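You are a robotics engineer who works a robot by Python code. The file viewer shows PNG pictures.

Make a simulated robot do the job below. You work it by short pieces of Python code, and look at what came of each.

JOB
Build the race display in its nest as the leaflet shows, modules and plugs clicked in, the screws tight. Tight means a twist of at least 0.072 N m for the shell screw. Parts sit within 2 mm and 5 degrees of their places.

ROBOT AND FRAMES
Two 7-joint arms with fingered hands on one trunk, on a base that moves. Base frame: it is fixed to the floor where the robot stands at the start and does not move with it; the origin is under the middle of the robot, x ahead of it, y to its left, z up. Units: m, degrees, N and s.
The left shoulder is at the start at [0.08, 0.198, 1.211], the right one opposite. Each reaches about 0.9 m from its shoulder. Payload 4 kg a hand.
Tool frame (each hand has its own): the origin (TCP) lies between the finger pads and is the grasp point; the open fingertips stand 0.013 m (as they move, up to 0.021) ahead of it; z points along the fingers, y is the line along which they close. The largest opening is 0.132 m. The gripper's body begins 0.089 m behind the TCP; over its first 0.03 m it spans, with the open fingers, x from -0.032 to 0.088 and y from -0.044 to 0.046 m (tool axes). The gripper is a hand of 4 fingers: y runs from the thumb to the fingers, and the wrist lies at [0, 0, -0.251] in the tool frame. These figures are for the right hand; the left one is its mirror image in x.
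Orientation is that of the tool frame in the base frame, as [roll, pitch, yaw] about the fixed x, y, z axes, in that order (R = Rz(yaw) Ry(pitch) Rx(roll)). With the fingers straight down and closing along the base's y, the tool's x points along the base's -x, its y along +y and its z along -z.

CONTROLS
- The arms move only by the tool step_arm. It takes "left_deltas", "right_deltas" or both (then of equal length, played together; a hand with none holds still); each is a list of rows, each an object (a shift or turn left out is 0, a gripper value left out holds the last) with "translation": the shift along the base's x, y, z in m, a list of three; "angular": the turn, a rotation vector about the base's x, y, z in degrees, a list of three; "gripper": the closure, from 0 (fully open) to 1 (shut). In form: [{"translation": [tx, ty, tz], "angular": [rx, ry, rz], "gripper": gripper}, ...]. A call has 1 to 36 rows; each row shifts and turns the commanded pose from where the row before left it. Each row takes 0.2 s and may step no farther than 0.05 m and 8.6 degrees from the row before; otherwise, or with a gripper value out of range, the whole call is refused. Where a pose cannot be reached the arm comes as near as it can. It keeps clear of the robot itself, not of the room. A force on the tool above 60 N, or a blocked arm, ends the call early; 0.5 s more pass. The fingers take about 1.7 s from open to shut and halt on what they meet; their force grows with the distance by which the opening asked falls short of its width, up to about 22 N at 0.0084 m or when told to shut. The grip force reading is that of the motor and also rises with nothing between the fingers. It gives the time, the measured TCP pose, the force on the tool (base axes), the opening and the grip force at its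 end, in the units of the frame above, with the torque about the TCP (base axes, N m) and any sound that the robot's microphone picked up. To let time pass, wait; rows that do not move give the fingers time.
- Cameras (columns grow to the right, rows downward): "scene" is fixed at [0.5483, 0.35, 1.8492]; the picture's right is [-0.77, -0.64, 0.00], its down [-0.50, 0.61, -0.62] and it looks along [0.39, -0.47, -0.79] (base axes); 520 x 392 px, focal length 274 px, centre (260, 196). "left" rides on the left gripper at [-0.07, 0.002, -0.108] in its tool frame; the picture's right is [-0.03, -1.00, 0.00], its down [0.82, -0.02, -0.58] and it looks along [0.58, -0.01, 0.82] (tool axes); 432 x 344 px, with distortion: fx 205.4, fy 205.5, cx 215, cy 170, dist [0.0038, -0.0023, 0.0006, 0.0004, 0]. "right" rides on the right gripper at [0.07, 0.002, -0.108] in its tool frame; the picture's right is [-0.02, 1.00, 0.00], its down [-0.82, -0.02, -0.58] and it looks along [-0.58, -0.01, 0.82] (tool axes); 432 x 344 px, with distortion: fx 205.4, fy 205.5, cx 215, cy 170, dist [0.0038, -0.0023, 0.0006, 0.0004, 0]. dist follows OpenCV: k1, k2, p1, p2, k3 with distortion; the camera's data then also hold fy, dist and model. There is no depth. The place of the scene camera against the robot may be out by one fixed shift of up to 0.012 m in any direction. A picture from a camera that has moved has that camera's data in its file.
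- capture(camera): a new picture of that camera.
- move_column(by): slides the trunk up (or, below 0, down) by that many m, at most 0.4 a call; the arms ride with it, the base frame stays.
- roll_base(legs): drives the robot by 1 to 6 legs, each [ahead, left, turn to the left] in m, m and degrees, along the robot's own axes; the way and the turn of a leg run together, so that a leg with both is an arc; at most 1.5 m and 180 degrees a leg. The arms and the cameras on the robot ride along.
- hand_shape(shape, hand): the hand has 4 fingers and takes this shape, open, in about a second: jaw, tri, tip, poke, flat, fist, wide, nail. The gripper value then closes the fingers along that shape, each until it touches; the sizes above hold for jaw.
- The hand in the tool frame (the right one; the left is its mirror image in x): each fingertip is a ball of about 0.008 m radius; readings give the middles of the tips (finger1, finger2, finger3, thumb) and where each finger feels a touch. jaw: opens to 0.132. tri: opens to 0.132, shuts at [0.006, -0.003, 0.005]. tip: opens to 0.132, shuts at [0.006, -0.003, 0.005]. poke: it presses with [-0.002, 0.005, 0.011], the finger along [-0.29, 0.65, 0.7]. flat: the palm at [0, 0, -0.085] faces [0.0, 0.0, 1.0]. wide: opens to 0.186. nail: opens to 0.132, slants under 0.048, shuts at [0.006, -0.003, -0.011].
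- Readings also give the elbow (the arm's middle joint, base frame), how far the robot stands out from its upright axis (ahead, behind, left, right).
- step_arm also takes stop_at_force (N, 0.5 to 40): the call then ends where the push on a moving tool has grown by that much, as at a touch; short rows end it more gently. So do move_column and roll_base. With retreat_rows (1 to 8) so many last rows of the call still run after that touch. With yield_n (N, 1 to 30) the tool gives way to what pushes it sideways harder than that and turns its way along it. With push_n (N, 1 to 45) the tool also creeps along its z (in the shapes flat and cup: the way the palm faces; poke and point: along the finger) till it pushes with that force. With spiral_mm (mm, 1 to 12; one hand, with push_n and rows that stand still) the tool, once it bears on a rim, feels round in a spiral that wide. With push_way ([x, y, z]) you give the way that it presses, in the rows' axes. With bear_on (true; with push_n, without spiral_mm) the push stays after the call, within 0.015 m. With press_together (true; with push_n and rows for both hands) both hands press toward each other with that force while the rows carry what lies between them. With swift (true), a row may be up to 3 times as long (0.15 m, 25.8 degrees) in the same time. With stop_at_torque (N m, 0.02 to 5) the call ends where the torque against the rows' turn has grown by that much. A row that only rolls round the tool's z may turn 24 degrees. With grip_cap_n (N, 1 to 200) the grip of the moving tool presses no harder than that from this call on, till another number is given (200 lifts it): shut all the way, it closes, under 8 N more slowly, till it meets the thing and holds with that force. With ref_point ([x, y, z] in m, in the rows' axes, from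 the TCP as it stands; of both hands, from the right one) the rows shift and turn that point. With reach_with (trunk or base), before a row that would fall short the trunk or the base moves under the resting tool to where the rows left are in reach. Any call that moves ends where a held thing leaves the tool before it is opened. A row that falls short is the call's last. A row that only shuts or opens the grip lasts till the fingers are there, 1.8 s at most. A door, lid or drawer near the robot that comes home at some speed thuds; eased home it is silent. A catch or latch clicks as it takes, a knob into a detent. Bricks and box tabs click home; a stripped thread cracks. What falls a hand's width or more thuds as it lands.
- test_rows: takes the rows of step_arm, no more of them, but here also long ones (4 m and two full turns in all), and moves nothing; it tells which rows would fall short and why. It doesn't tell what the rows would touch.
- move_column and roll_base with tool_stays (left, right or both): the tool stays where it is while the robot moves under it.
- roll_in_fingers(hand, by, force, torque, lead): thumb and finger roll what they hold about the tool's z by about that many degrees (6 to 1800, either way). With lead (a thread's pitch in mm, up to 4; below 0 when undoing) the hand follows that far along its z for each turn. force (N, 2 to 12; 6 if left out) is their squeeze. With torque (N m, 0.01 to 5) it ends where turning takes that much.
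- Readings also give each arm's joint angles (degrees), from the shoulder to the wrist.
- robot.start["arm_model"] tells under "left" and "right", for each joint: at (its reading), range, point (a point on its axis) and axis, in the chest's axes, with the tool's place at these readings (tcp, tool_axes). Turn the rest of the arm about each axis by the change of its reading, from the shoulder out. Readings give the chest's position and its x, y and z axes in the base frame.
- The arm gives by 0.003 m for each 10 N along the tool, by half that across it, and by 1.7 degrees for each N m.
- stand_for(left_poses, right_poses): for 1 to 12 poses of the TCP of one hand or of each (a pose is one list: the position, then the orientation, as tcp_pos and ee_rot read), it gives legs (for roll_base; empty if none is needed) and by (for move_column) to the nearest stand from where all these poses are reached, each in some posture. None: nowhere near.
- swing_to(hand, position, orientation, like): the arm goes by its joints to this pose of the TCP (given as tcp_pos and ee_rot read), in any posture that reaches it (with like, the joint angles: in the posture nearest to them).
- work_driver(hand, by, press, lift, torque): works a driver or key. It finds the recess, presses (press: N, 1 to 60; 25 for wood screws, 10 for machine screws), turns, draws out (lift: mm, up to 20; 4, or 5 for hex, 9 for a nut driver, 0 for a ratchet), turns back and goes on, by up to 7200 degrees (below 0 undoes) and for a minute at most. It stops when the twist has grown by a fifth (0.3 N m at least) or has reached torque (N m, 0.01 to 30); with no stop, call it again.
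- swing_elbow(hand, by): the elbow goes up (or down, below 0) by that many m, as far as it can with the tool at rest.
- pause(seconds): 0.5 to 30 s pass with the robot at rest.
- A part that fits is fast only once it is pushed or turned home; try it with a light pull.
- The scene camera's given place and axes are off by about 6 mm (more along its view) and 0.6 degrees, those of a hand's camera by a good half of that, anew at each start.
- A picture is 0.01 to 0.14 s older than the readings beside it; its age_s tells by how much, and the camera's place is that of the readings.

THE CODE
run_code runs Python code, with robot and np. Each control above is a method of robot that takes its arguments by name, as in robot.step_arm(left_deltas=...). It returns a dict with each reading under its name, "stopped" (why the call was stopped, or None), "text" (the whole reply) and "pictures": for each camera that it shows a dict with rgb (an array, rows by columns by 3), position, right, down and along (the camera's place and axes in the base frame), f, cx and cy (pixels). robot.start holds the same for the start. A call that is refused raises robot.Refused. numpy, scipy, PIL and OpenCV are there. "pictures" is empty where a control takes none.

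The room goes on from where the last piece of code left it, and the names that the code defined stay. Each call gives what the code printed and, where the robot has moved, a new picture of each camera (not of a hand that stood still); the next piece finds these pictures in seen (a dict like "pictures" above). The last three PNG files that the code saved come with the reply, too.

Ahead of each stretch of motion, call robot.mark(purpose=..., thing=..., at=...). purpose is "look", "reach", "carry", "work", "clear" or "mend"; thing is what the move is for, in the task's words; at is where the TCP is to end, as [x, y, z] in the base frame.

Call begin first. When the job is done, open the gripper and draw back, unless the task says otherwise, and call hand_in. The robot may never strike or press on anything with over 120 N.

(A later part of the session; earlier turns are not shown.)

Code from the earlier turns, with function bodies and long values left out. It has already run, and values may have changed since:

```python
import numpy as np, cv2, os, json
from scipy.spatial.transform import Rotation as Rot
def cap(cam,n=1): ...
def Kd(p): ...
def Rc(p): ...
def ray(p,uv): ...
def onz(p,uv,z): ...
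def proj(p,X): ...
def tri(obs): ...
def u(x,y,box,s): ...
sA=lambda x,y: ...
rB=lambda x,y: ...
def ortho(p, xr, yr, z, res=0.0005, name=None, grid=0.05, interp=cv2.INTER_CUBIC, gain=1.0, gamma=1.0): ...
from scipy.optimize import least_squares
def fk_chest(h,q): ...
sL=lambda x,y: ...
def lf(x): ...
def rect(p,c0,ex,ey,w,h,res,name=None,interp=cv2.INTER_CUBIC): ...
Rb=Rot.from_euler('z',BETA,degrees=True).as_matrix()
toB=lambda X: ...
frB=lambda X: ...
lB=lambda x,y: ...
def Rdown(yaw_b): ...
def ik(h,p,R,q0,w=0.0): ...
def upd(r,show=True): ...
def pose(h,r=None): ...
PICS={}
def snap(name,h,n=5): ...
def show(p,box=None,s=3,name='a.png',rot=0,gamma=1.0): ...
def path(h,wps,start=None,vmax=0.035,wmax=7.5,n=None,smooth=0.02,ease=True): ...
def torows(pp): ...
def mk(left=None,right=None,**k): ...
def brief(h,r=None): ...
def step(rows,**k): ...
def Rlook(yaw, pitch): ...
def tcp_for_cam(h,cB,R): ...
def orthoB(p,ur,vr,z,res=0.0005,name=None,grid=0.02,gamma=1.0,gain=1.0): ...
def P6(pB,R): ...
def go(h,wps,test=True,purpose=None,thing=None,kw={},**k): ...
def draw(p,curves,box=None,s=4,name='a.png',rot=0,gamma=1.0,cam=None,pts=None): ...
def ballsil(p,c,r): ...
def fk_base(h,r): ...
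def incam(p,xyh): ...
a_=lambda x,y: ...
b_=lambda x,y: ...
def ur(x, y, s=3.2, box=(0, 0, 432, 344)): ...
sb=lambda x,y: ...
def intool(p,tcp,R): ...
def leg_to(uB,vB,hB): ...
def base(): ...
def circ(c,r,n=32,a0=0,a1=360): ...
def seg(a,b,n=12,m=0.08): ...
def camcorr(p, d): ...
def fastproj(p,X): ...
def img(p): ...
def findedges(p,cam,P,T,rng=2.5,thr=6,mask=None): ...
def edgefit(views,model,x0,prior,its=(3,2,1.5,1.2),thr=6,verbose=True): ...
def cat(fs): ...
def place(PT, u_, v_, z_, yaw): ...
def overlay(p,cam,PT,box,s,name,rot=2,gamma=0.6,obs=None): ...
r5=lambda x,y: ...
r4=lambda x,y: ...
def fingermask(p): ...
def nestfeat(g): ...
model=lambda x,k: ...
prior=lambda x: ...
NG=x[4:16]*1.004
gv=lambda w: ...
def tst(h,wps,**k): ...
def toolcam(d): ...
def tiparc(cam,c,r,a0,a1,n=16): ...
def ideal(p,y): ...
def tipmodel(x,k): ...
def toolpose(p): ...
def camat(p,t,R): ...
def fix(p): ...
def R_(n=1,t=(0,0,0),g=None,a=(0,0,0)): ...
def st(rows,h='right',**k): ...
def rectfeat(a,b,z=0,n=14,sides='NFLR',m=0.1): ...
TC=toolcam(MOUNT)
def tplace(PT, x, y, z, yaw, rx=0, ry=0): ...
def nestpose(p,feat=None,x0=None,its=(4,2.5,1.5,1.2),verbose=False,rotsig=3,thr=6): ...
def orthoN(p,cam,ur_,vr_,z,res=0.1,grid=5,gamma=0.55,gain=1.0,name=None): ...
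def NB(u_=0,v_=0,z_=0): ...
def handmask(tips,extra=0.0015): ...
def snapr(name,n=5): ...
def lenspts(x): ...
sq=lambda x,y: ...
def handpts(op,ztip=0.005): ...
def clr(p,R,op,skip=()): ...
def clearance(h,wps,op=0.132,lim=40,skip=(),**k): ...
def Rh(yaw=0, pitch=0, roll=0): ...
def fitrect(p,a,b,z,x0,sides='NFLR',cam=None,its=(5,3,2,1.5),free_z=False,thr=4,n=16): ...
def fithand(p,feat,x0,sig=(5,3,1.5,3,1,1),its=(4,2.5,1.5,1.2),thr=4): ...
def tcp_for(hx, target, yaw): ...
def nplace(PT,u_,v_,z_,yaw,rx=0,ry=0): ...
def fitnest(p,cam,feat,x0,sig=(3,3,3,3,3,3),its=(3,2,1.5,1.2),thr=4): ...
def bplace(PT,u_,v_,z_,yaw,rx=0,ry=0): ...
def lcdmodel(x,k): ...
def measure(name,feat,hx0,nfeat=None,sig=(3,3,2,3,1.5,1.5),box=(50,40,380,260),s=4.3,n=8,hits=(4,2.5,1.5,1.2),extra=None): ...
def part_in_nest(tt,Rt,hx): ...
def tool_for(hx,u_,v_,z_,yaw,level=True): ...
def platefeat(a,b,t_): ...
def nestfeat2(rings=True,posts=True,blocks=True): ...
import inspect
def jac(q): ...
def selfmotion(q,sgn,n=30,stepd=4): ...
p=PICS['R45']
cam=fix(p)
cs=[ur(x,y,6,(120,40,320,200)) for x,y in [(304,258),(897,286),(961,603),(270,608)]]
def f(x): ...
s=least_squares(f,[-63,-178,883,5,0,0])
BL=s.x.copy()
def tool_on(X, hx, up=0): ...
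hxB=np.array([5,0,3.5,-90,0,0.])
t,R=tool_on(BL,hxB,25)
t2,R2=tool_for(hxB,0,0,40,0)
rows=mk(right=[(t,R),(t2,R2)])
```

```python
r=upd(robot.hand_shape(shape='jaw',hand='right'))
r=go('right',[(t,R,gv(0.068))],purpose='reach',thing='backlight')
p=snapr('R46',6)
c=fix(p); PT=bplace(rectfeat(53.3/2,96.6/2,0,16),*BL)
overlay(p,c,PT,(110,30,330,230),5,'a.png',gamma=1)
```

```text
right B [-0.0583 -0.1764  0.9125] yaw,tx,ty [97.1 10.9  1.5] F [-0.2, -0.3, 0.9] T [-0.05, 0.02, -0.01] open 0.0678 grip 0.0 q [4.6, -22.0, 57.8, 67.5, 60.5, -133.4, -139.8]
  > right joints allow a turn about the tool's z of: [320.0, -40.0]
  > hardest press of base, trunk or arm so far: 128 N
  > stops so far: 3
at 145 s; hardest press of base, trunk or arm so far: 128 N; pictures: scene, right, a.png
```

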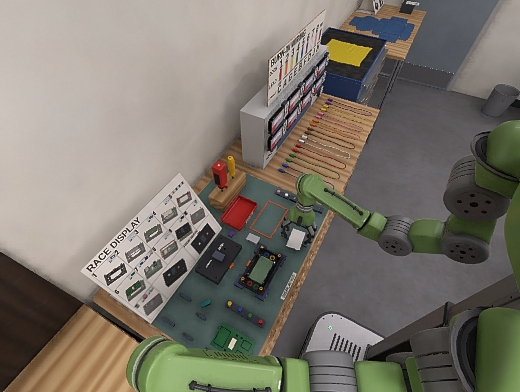

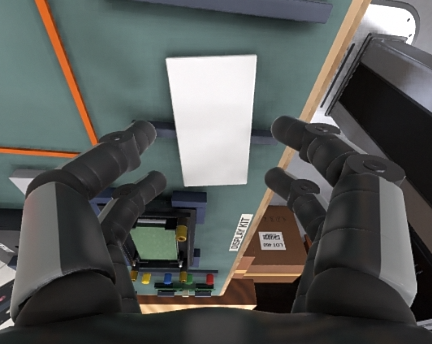

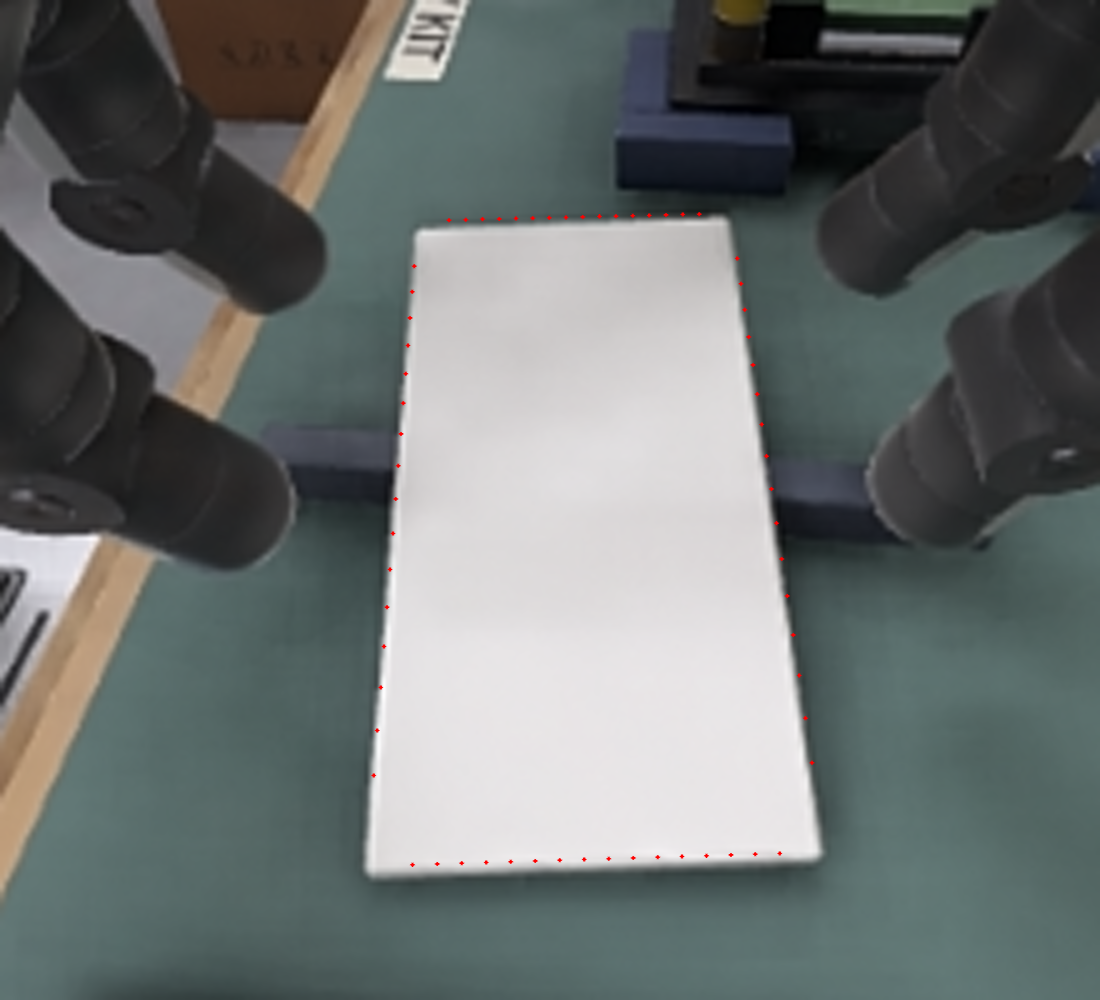

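```python
V=[(PICS[n],(lambda c:(lambda x:c))(fix(PICS[n]))) for n in('R45','R46')]
def model(x,k):
    a,b,t_=x[6],x[7],x[8]
    F=cat([rectfeat(a,b,0,16,'FLR'),rectfeat(a,b,-t_,16,'N')]) if k==0 else cat([rectfeat(a,b,0,16,'FLN'),rectfeat(a,b,-t_,16,'R')])
    return bplace(F,*x[:6])
x0=np.r_[BL,26.65,48.3,3]
x,sd,obs=edgefit(V,model,x0,lambda x:(x-x0)/np.array([5,5,5,3,3,3,2,2,0.5]),its=(4,3,2,1.5),thr=8)
print(x,sd)
BL2=x.copy()
hx,sd,HP,ho=fithand(PICS['R46'],cat([rectfeat(x[6],x[7],0,16,'FLN'),rectfeat(x[6],x[7],-x[8],16,'R')]),np.array([5,0,30,-90,0,0.]),sig=(5,5,5,3,3,3))
print(hx,sd)
p=PICS['R46']; c=fix(p)
show(p,(150,100,290,170),8,'a.png',rot=2,gamma=0.6)
```

```text
view 0 n 64 / 64 med px 0.36
view 1 n 64 / 64 med px 0.20
[ -57.6308 -176.4143  882.4853    6.8054   10.0726   -0.6755   26.6705   48.8032    2.4564] [0.0997 0.1076 0.2163 0.2317 0.2719 0.6901 0.0961 0.0884 0.4704]
view 0 n 64 / 64 med px 0.09
[  5.404   -0.2637  29.5495 -90.0138  -1.1957  -1.2425] [0.1003 0.1132 0.3709 0.1797 0.3897 0.8827]
at 145 s; hardest press of base, trunk or arm so far: 128 N; pictures: a.png
```

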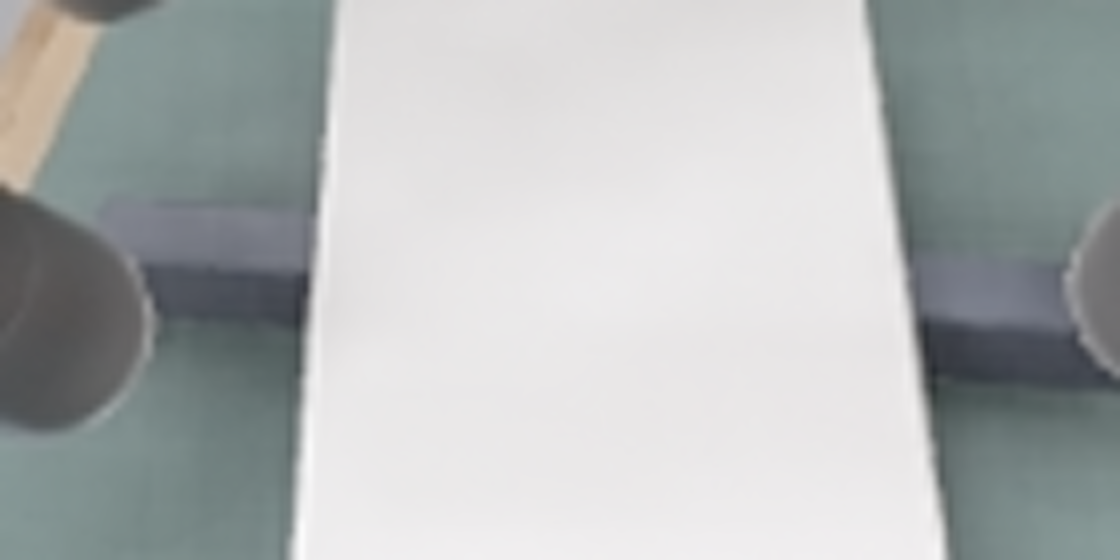

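```python
tt,Rt=toolpose(PICS['R46'])
d=Rb.T@Rt@np.array([0.3,-0.25,25.7])/1000
robot.mark(purpose='reach',thing='backlight',at=[float(x) for x in tt+Rb@d])
r=st(R_(2,d*0.35)+R_(2,d*0.15),stop_at_force=3)
FB=cat([rectfeat(BL2[6],BL2[7],0,20,'FLN',m=0.05),rectfeat(BL2[6],BL2[7],-2.5,20,'R',m=0.05)])
p=snapr('R47',6)
hx,sd,HP,ho=fithand(p,FB,np.array([5,0,4,-90,-1,0.]),sig=(3,3,3,2,2,1)); print(hx,sd)
overlay(p,TC,HP,(110,10,330,230),4.5,'a.png',gamma=1,obs=ho)
```

```text
right B [-0.0581 -0.1715  0.8871] yaw,tx,ty [97.1 10.9  1.5] F [0.4, 0.2, 1.2] T [-0.04, 0.04, -0.01] open 0.0678 grip 0.0 q [4.0, -20.4, 53.1, 67.5, 56.8, -127.9, -143.2]
  > right_touch: [[0.0228, 0.0429, 0.0141], -, -, -]
  > right joints allow a turn about the tool's z of: [330.0, -30.0]
  > hardest press of base, trunk or arm so far: 128 N
  > stops so far: 3
  tips [[0.0186, 0.0425, 0.0054], [-0.0181, 0.0414, 0.004], [-0.0176, -0.0412, 0.0049], [0.0179, -0.0417, 0.005]]
view 0 n 80 / 80 med px 0.14
[  4.6161  -0.1536   4.3188 -89.9954  -0.9182  -1.173 ] [0.0881 0.0857 0.2217 0.1261 0.2395 0.534 ]
at 147 s; hardest press of base, trunk or arm so far: 128 N; pictures: scene, right, a.png
```

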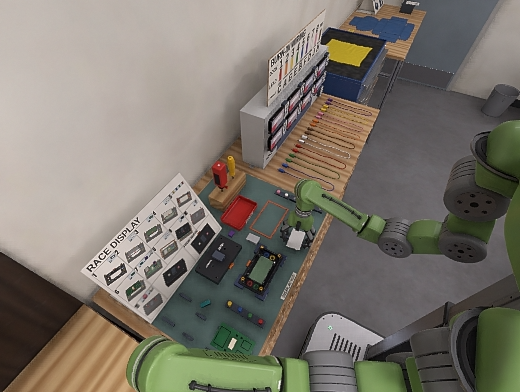

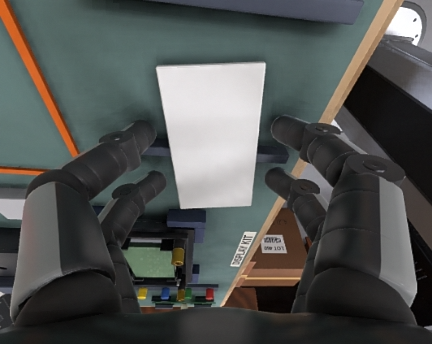

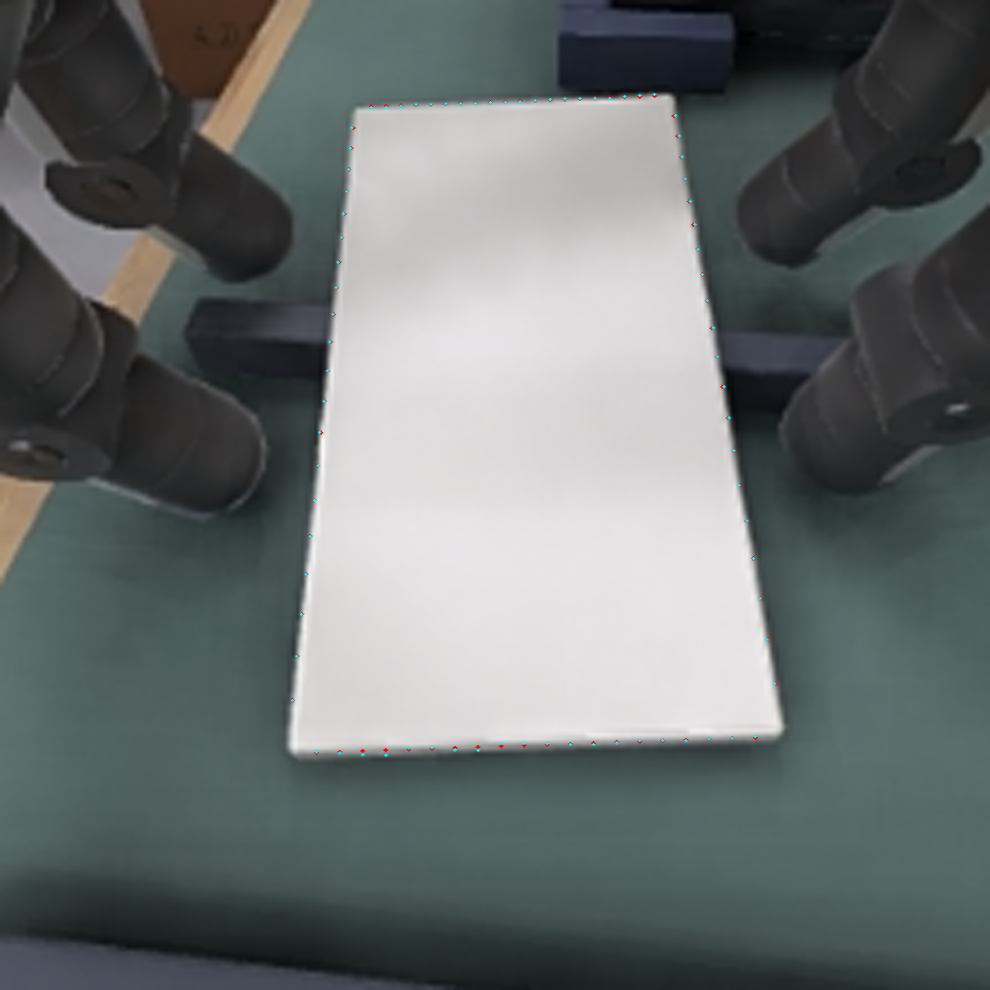

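```python
robot.mark(purpose='reach',thing='backlight',at=[float(x) for x in pose('right')[0]])
r=st(R_(1,g=1.0),grip_cap_n=8)
p=snapr('R48',4)
hx,sd,HP,ho=fithand(p,FB,hx,sig=(3,3,3,2,2,1)); print(hx,sd)
overlay(p,TC,HP,(110,10,330,230),4.5,'a.png',gamma=1,obs=ho)
```

```text
right B [-0.0585 -0.1715  0.8871] yaw,tx,ty [97.1 10.8  1.5] F [-0.6, -0.6, 0.9] T [-0.01, 0.0, -0.02] open 0.0496 grip 7.8 q [3.9, -20.5, 53.1, 67.5, 56.8, -127.9, -143.2]
  > left_mean force: [0.04, -0.01, -0.1]
  > right_mean force: [0.05, -0.22, 0.61]
  > right_touch: [[0.0191, 0.0281, 0.0062], [-0.0176, 0.0268, 0.0058], [-0.0193, -0.0268, 0.0051], [0.0184, -0.0258, 0.005]]
  > right joints allow a turn about the tool's z of: [330.0, -30.0]
  > hardest press of base, trunk or arm so far: 128 N
  > stops so far: 3
  tips [[0.018, 0.0337, 0.0052], [-0.0176, 0.033, 0.0052], [-0.0181, -0.0318, 0.0053], [0.0191, -0.032, 0.0051]]
view 0 n 62 / 80 med px 0.13
[  5.0663   0.8165   4.2714 -90.7093  -1.0997  -1.5733] [0.1011 0.0992 0.26   0.1449 0.2628 0.5076]
at 148 s; hardest press of base, trunk or arm so far: 128 N; pictures: scene, right, a.png
```

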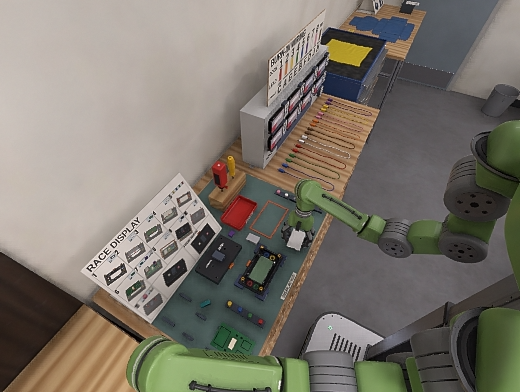

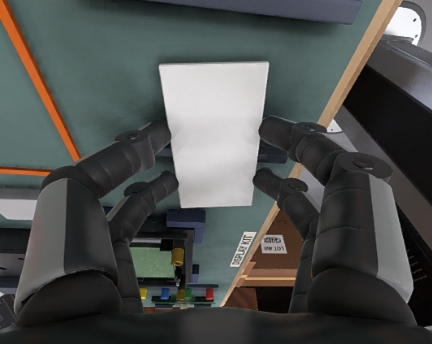

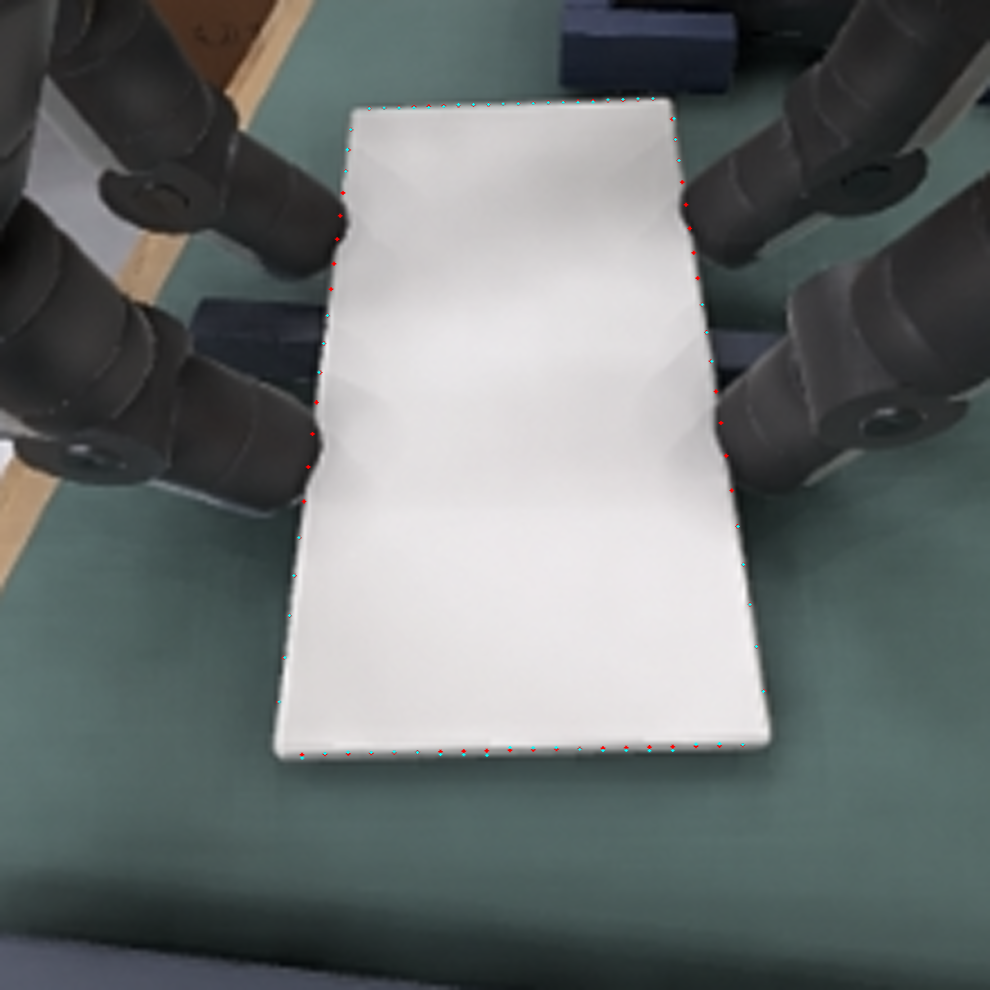

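```python
p0,R0=pose('right')
t1,R1=tool_for(hx,0,0,56,0); t2,R2=tool_for(hx,0,0,33,0)
r=go('right',[(p0+[0,0,0.02],R0),(frB([-0.045,-0.13,0.936]),R1),(t1,R1),(t2,R2)],purpose='carry',thing='backlight',vmax=0.03)
p=measure('R49',FB,hx,nestfeat2(),box=(90,10,340,250),s=4.3)
```

```text
right B [0.0051 0.0101 0.9144] yaw,tx,ty [90.7  1.4  1.4] F [-0.7, -0.5, -0.2] T [-0.01, 0.02, 0.04] open 0.0487 grip 8.0 q [-24.8, 3.3, 49.6, 45.9, 44.8, -123.4, -112.8]
  > right_touch: [[0.0186, 0.0285, 0.0059], [-0.018, 0.0283, 0.006], [-0.017, -0.0254, 0.0056], [0.0175, -0.0252, 0.0049]]
  > right joints allow a turn about the tool's z of: [290.0, -60.0]
  > hardest press of base, trunk or arm so far: 128 N
  > stops so far: 3
view 0 n 63 / 80 med px 0.11
in hand [  5.682    0.939    4.2808 -90.5363  -0.8248  -2.23  ] [0.0789 0.0989 0.2533 0.135  0.2591 0.5608]
view 0 n 142 / 304 med px 0.17
cam corr [ 0.1891  0.6707 -0.1299] [ 0.2391 -0.107  -0.6613] [0.2797 0.185  0.1775 1.3411 2.0377 1.09  ]
part in nest [ 0.29 -0.54 32.52  0.27  0.59 -0.83]
at 150 s; hardest press of base, trunk or arm so far: 128 N; pictures: scene, right, a.png
```

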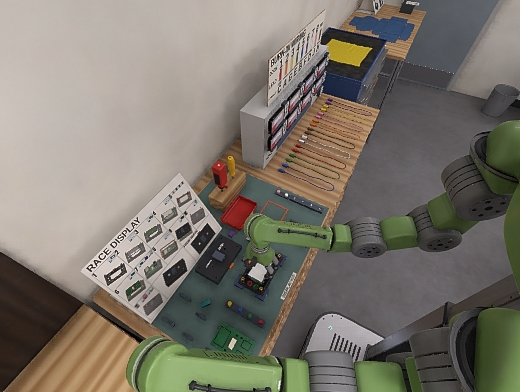

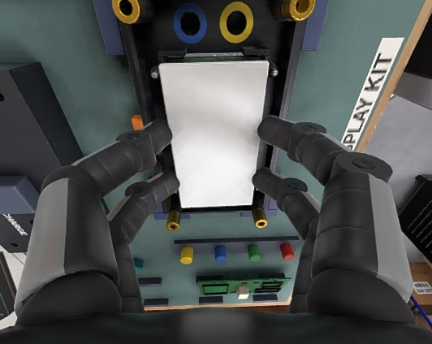

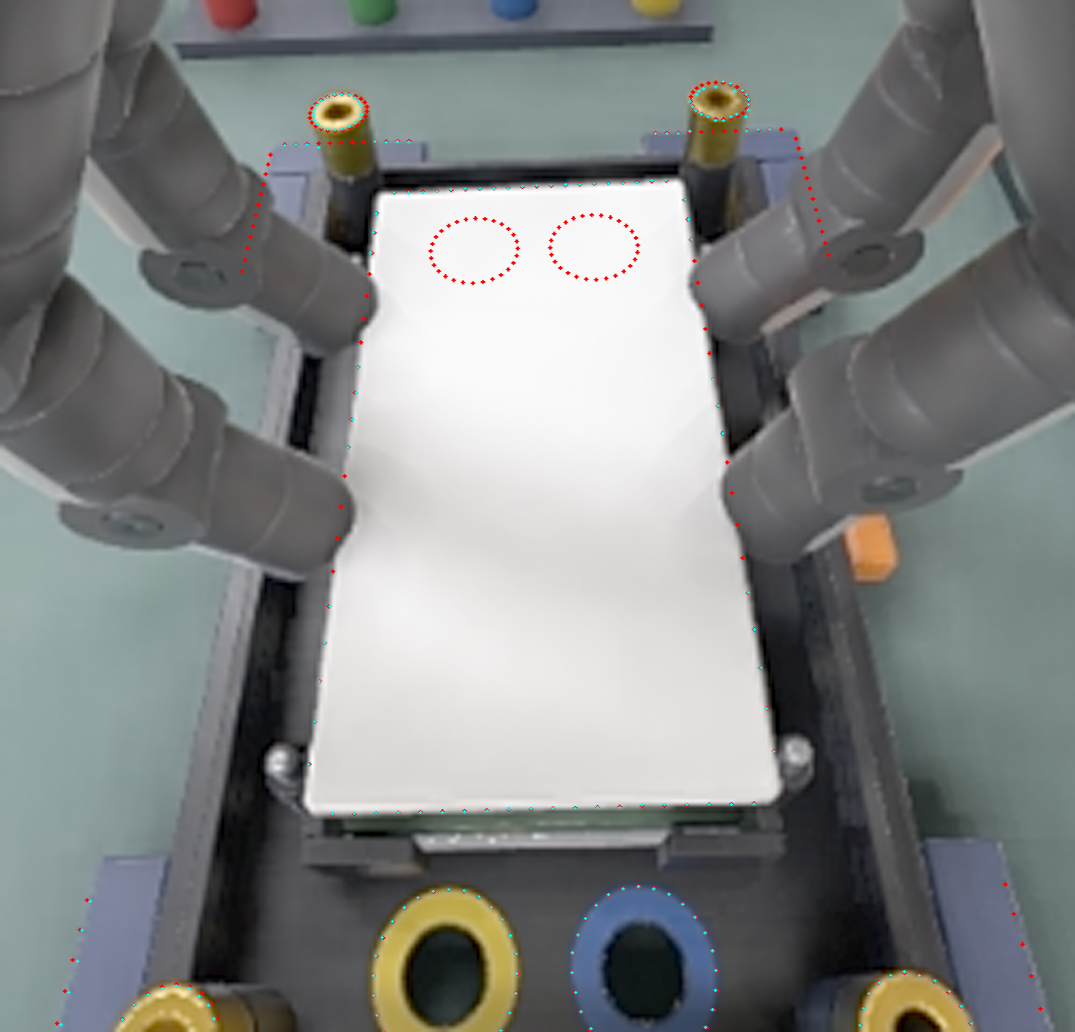

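```python
def relmove(p,tgt,Rt,purpose,thing,g=None,kw={},**k):
    # move from the camera-measured tool pose p['ntool'] to the target pose
    return go('right',[(tgt,Rt,g)],purpose=purpose,thing=thing,kw=kw,start=p['ntool'],**k)
hx=p['hx'].copy(); hxl=hx.copy(); hxl[4]=-0.9; hxl[5]=-1.3
t,R=tool_for(hxl,0,0,20.5,0)
r=relmove(p,t,R,'carry','backlight',kw=dict(stop_at_force=2.5),n=4)
p=measure('R50',FB,hx,nestfeat2(),box=(90,0,340,240),s=4.3)
```

```text
right B [0.005  0.0111 0.9023] yaw,tx,ty [90.1  0.9  1.3] F [0.1, 0.4, 0.2] T [0.0, -0.02, -0.03] open 0.0487 grip 7.7 q [-25.1, 3.9, 47.8, 45.7, 42.9, -121.1, -113.5]
  > right_touch: [[0.0184, 0.0288, 0.0061], [-0.018, 0.0287, 0.006], [-0.0183, -0.0261, 0.0045], [0.0177, -0.0257, 0.0048]]
  > right joints allow a turn about the tool's z of: [290.0, -60.0]
  > hardest press of base, trunk or arm so far: 128 N
  > stops so far: 3
view 0 n 63 / 80 med px 0.11
in hand [  5.6032   0.9465   4.3825 -90.5654  -0.8921  -2.4442] [0.0836 0.0997 0.2578 0.1382 0.2624 0.5586]
view 0 n 139 / 304 med px 0.19
cam corr [-0.3626  0.0061 -0.2643] [-0.2689 -2.0955  0.5553] [0.2479 0.1559 0.1598 1.2348 1.9262 0.9985]
part in nest [-0.37 -0.46 20.34 -0.24 -0.01 -1.2 ]
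at 152 s; hardest press of base, trunk or arm so far: 128 N; pictures: scene, right, a.png
```

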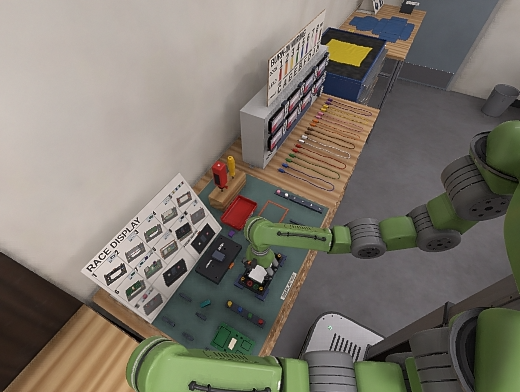

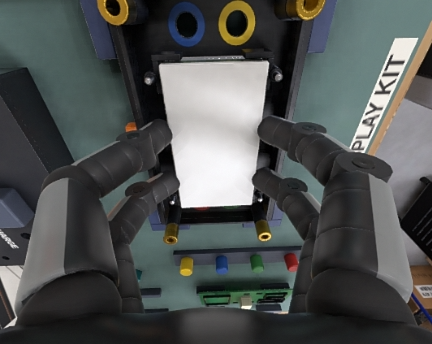

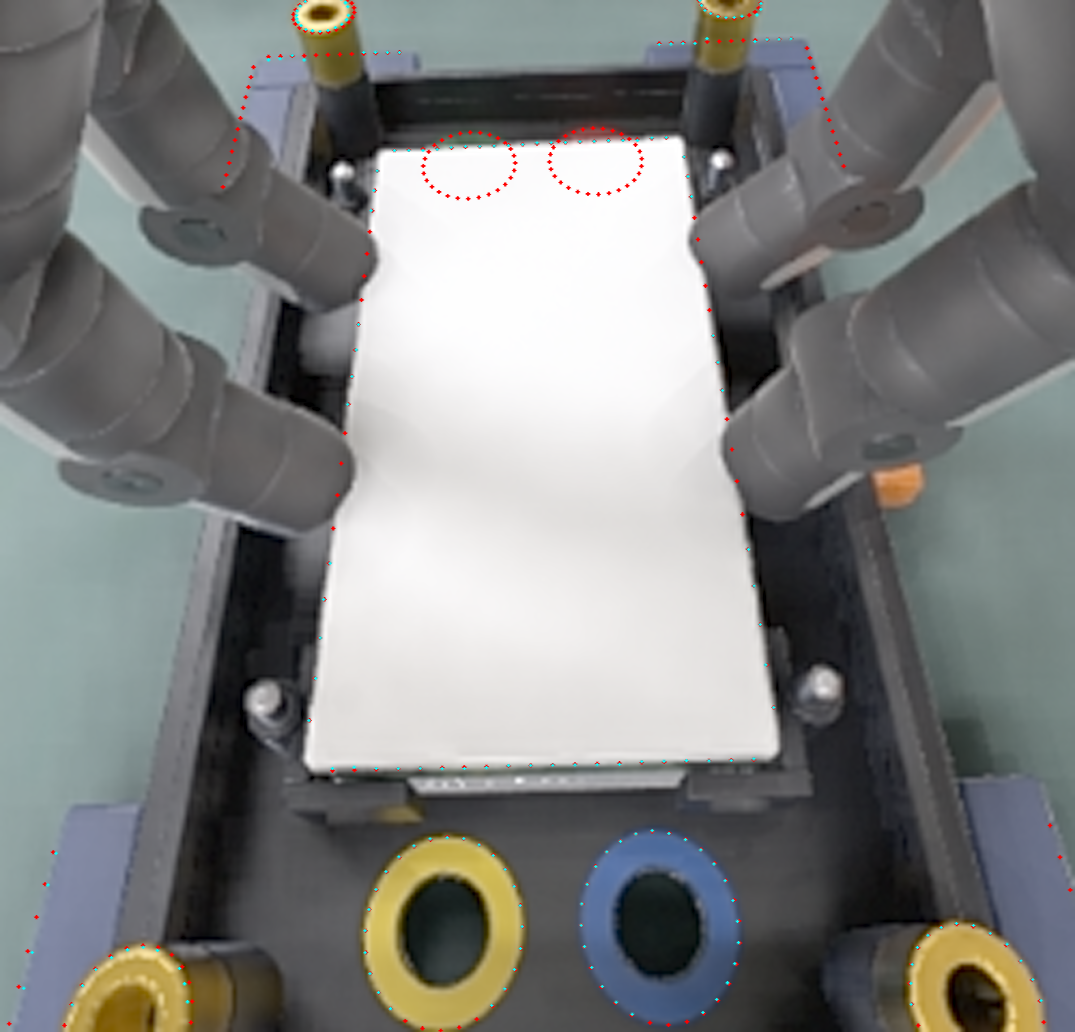

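```python
robot.mark(purpose='carry',thing='backlight',at=[float(x) for x in pose('right')[0]+[0,0,-0.0015]])
r=st(R_(2,(0.0002,0.00022,-0.00075),a=(0,0,0.1)),stop_at_force=2.5)
p=measure('R51',FB,p['hx'],nestfeat2(),box=(90,0,340,240),s=4.3)
```

```text
right B [0.0044 0.0115 0.901 ] yaw,tx,ty [90.6  0.8  1.3] F [-0.3, -0.1, -1.3] T [0.01, 0.02, -0.04] open 0.0487 grip 8.3 q [-25.1, 4.3, 47.3, 45.4, 42.8, -120.9, -114.1]
  > right_touch: [[0.0178, 0.0283, 0.0055], [-0.0181, 0.0278, 0.0062], [-0.0179, -0.0261, 0.0049], [0.018, -0.0256, 0.0054]]
  > right joints allow a turn about the tool's z of: [290.0, -60.0]
  > hardest press of base, trunk or arm so far: 128 N
  > stops so far: 3
  tips [[0.018, 0.0337, 0.0052], [-0.0176, 0.033, 0.0052], [-0.0181, -0.0318, 0.0053], [0.0182, -0.0307, 0.0046]]
view 0 n 62 / 80 med px 0.09
in hand [  5.572    0.9347   4.4359 -90.6339  -0.901   -2.494 ] [0.0808 0.0998 0.2547 0.1392 0.2591 0.561 ]
view 0 n 137 / 304 med px 0.20
cam corr [ 0.5082 -0.6529 -0.1389] [ 0.3346 -1.3647 -0.5061] [0.2399 0.1556 0.16   1.2626 1.8713 1.0429]
part in nest [ 0.28  0.51 18.89  0.13 -0.05 -1.2 ]
at 152 s; hardest press of base, trunk or arm so far: 128 N; pictures: scene, a.png
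```

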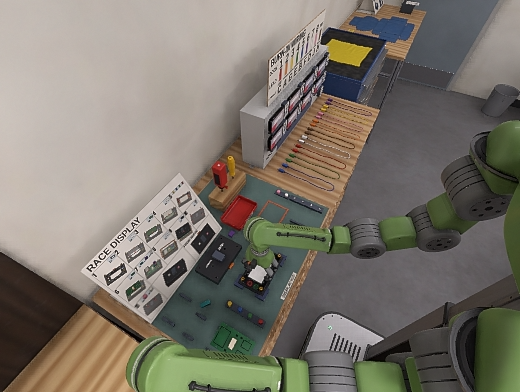

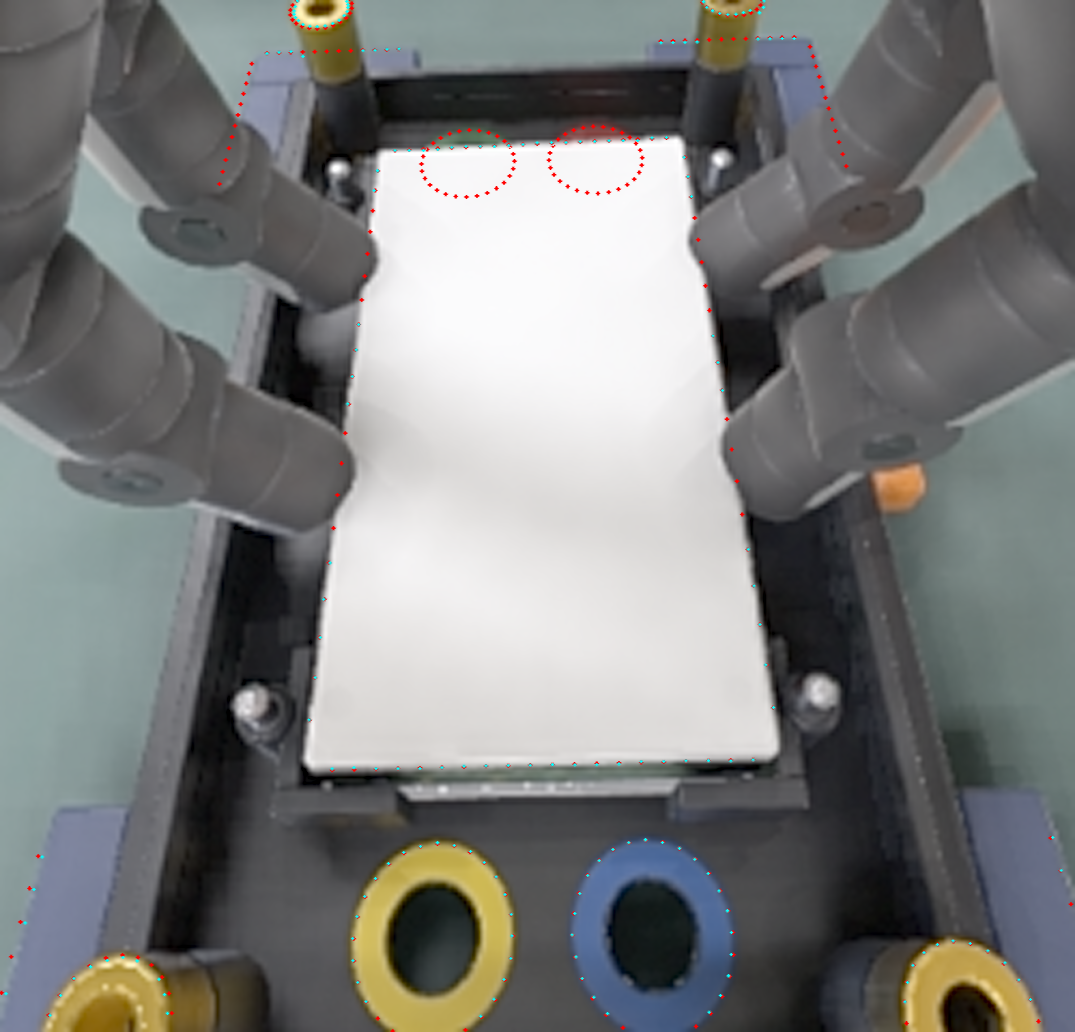

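```python
r=st(R_(3,(-0.00005,-0.00013,-0.0009)),stop_at_force=2.5)
p=measure('R52',FB,p['hx'],nestfeat2(),box=(90,0,340,240),s=4.3)
```

```text
right B [0.0048 0.0113 0.8983] yaw,tx,ty [90.6  0.9  1.3] F [-0.5, 0.4, 0.6] T [0.02, 0.0, 0.02] open 0.0487 grip 7.8 q [-25.1, 4.4, 46.9, 45.3, 42.5, -120.4, -114.4]
  > right_touch: [[0.018, 0.028, 0.0062], [-0.0183, 0.0279, 0.0067], [-0.018, -0.0259, 0.0054], [0.0183, -0.0259, 0.0051]]
  > right joints allow a turn about the tool's z of: [290.0, -60.0]
  > hardest press of base, trunk or arm so far: 128 N
  > stops so far: 3
  tips [[0.018, 0.0337, 0.0052], [-0.0176, 0.033, 0.0052], [-0.0181, -0.0318, 0.0053], [0.0182, -0.0307, 0.0046]]
view 0 n 62 / 80 med px 0.13
in hand [  5.6149   0.9691   4.517  -90.6095  -0.701   -2.5645] [0.0898 0.101  0.2618 0.1474 0.2688 0.5586]
view 0 n 142 / 304 med px 0.19
cam corr [-0.0185  0.1141 -0.2861] [ 1.1643 -0.418  -0.6398] [0.2345 0.1488 0.1576 1.2232 1.8559 0.9928]
part in nest [ 0.21  0.32 16.48  0.16  0.22 -1.29]
at 153 s; hardest press of base, trunk or arm so far: 128 N; pictures: scene, a.png
```

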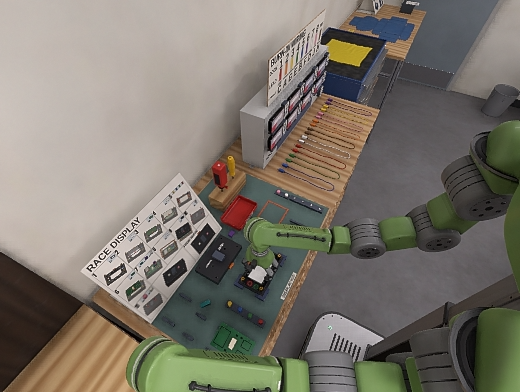

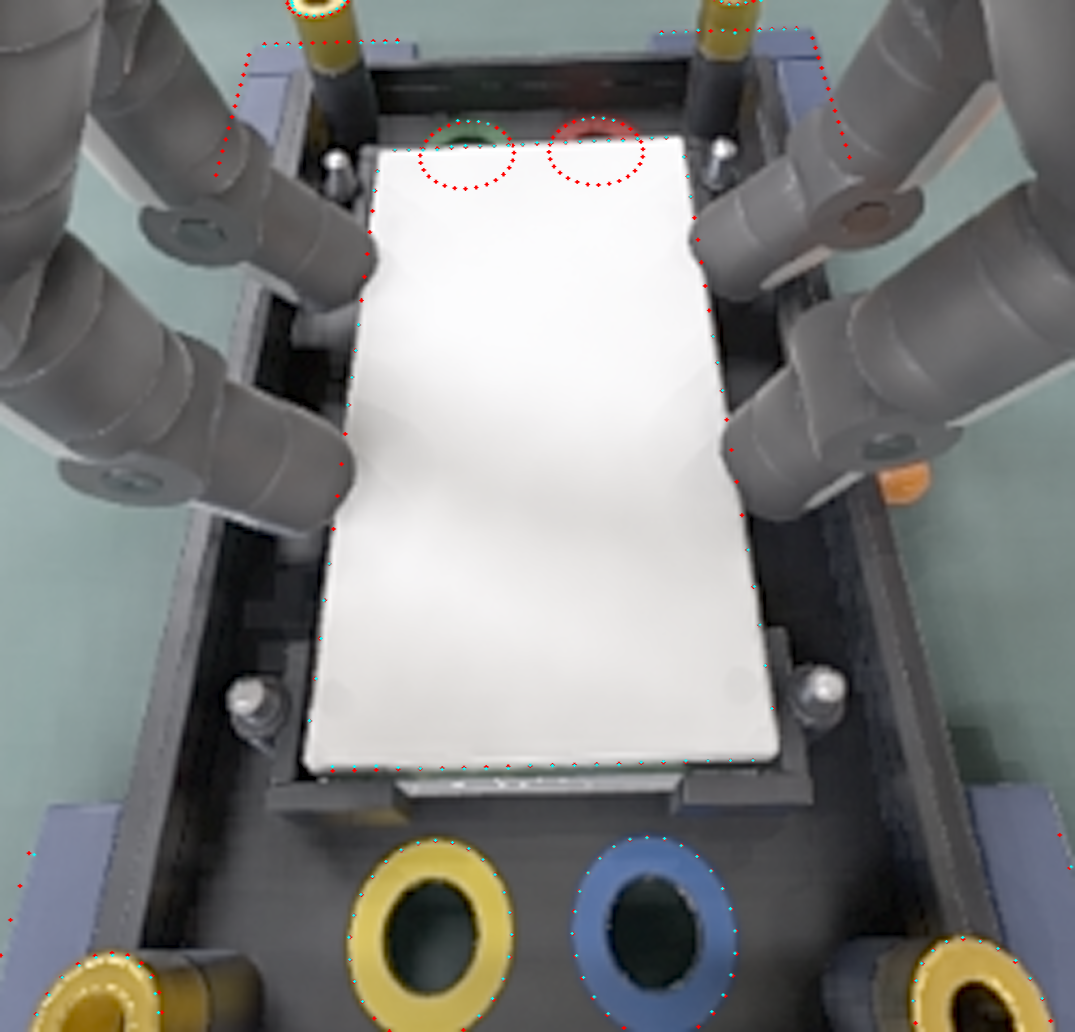

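```python
r=st(R_(2,(0,-0.00005,-0.00075)),stop_at_force=2.5)
robot.mark(purpose='clear',thing='backlight',at=[float(x) for x in pose('right')[0]+[0,0,0.035]])
r=st(R_(1,g=gv(0.056)))
r=st(R_(1,(0,0,0.003))+R_(1,(0,0,0.012),g=gv(0.06))+R_(1,(0,0,0.015))+R_(1,(0,0,0.005)))
p=snapr('R53',8)
c,x,sd,o,PT=nestpose(p,nestfeat2(),verbose=True); print(x)
FB0=rectfeat(BL2[6],BL2[7],0,20,'FLRN',m=0.05)
model=lambda x,k:nplace(FB0,*x)
x0=np.array([0,0,13.2,0,0,0.])
x,sd,obs=edgefit([(p,lambda x:c)],model,x0,lambda x:(x-x0)/np.array([3,3,3,3,2,2]),its=(4,2.5,1.5),thr=8); print(x,sd)
overlay(p,c,model(x,0),(110,20,330,230),5,'a.png',gamma=0.7)
```

```text
right B [0.0042 0.0108 0.8965] yaw,tx,ty [90.6  0.9  1.2] F [-0.1, -1.0, 0.6] T [0.01, -0.01, -0.03] open 0.0487 grip 8.1 q [-25.2, 4.4, 46.6, 45.4, 42.2, -120.0, -114.6]
  > right_touch: [[0.0179, 0.0283, 0.005], [-0.0189, 0.0282, 0.0074], [-0.0178, -0.0276, 0.0048], [0.018, -0.0258, 0.0051]]
  > right joints allow a turn about the tool's z of: [290.0, -60.0]
  > hardest press of base, trunk or arm so far: 128 N
  > stops so far: 3
  tips [[0.018, 0.0337, 0.0052], [-0.0176, 0.033, 0.0052], [-0.0181, -0.0318, 0.0053], [0.0182, -0.0307, 0.0046]]
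right B [0.0027 0.0112 0.8979] yaw,tx,ty [90.6  0.9  1.2] F [-0.8, -0.2, 3.3] T [0.02, 0.03, -0.01] open 0.0538 grip 0.0 q [-25.1, 4.5, 46.7, 45.3, 42.4, -120.1, -114.6]
  > left_mean force: [0.0, 0.2, 0.34]
  > right_mean force: [-0.37, -0.52, 1.94]
  > right_touch: [[0.0176, 0.04, 0.0074], [-0.0185, 0.04, 0.0076], [-0.018, -0.0384, 0.0055], [0.0189, -0.0397, 0.0063]]
  > right joints allow a turn about the tool's z of: [290.0, -60.0]
  > hardest press of base, trunk or arm so far: 128 N
  > stops so far: 3
  tips [[0.0178, 0.0348, 0.0053], [-0.0178, 0.0345, 0.0046], [-0.0181, -0.0326, 0.0038], [0.0181, -0.0327, 0.0051]]
right B [0.0039 0.0114 0.9309] yaw,tx,ty [90.6  0.9  1.2] F [0.0, -0.5, -0.2] T [0.0, 0.0, -0.05] open 0.0613 grip 0.1 q [-25.2, 3.0, 52.6, 45.2, 46.3, -126.8, -110.4]
  > right joints allow a turn about the tool's z of: [290.0, -70.0]
  > hardest press of base, trunk or arm so far: 128 N
  > stops so far: 3
  tips [[0.0186, 0.0389, 0.0059], [-0.0177, 0.0387, 0.005], [-0.0179, -0.0386, 0.0051], [0.0181, -0.038, 0.0047]]
view 0 n 194 / 304 med px 0.19
[-0.6732 -0.5539  0.7748  0.8547 -1.7117  0.5357]
view 0 n 80 / 80 med px 0.10
[-0.6499  0.3042 14.3256 -0.0165 -0.3489  0.1223] [0.0976 0.1068 0.3528 0.1529 0.3538 0.7639]
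at 157 s; hardest press of base, trunk or arm so far: 128 N; pictures: scene, right, a.png
```

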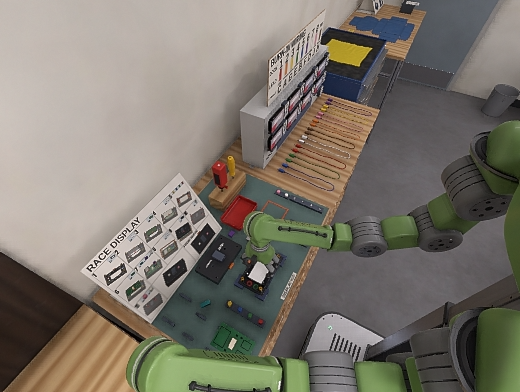

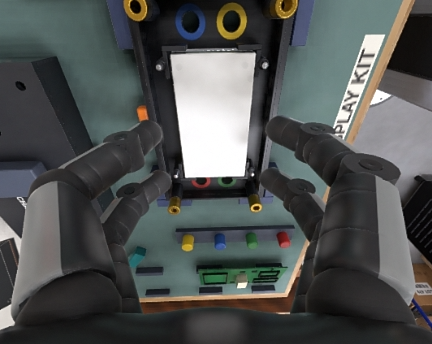

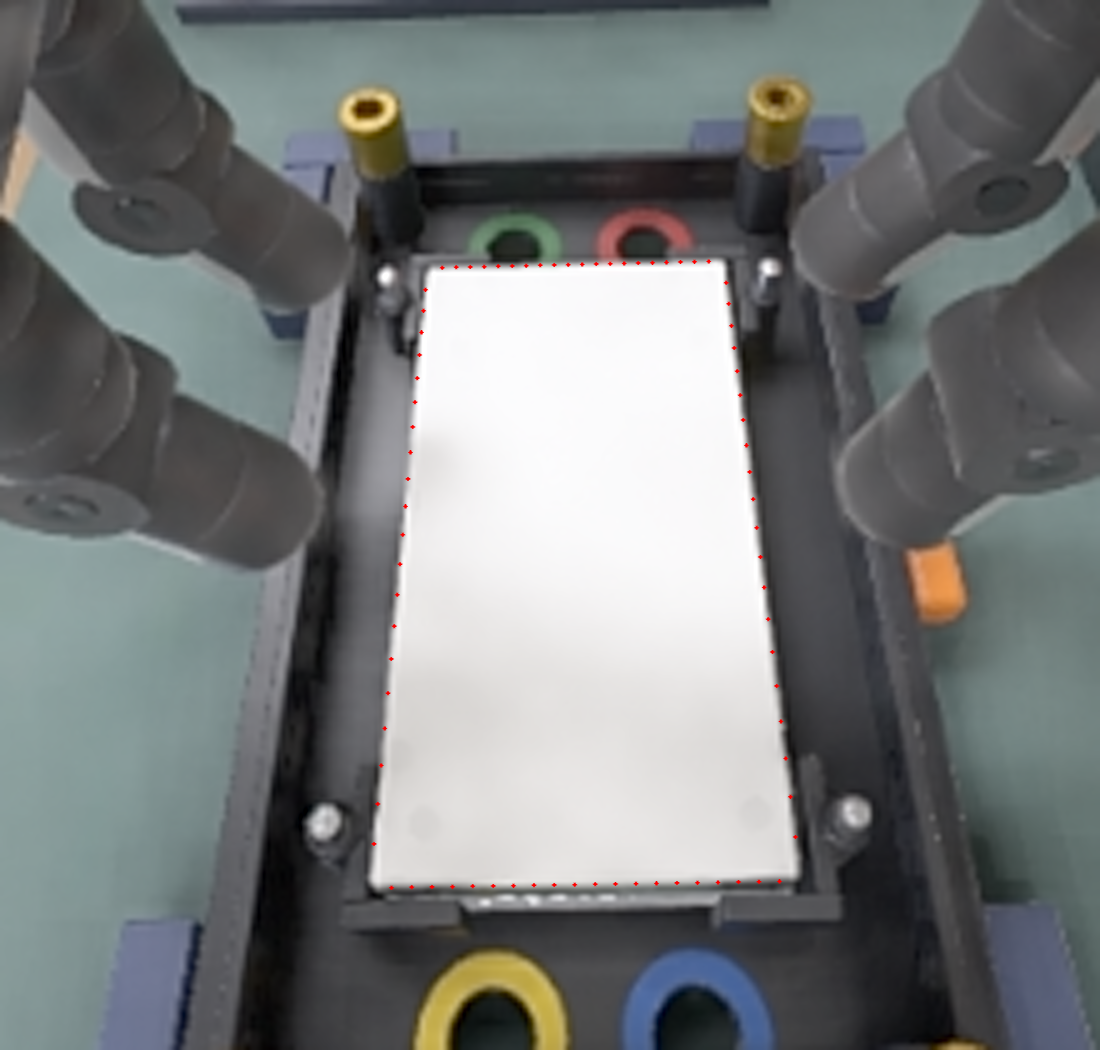

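```python
show(PICS['R53'],(120,220,310,305),7,'a.png',rot=2,gamma=0.7)
show(PICS['R52'],(160,235,320,320),8,'b.png',rot=2,gamma=0.7)
show(PICS['L45'],(165,120,300,215),8,'c.png',rot=0,gamma=0.8)
```

```text
at 157 s; hardest press of base, trunk or arm so far: 128 N; pictures: a.png, b.png, c.png
```

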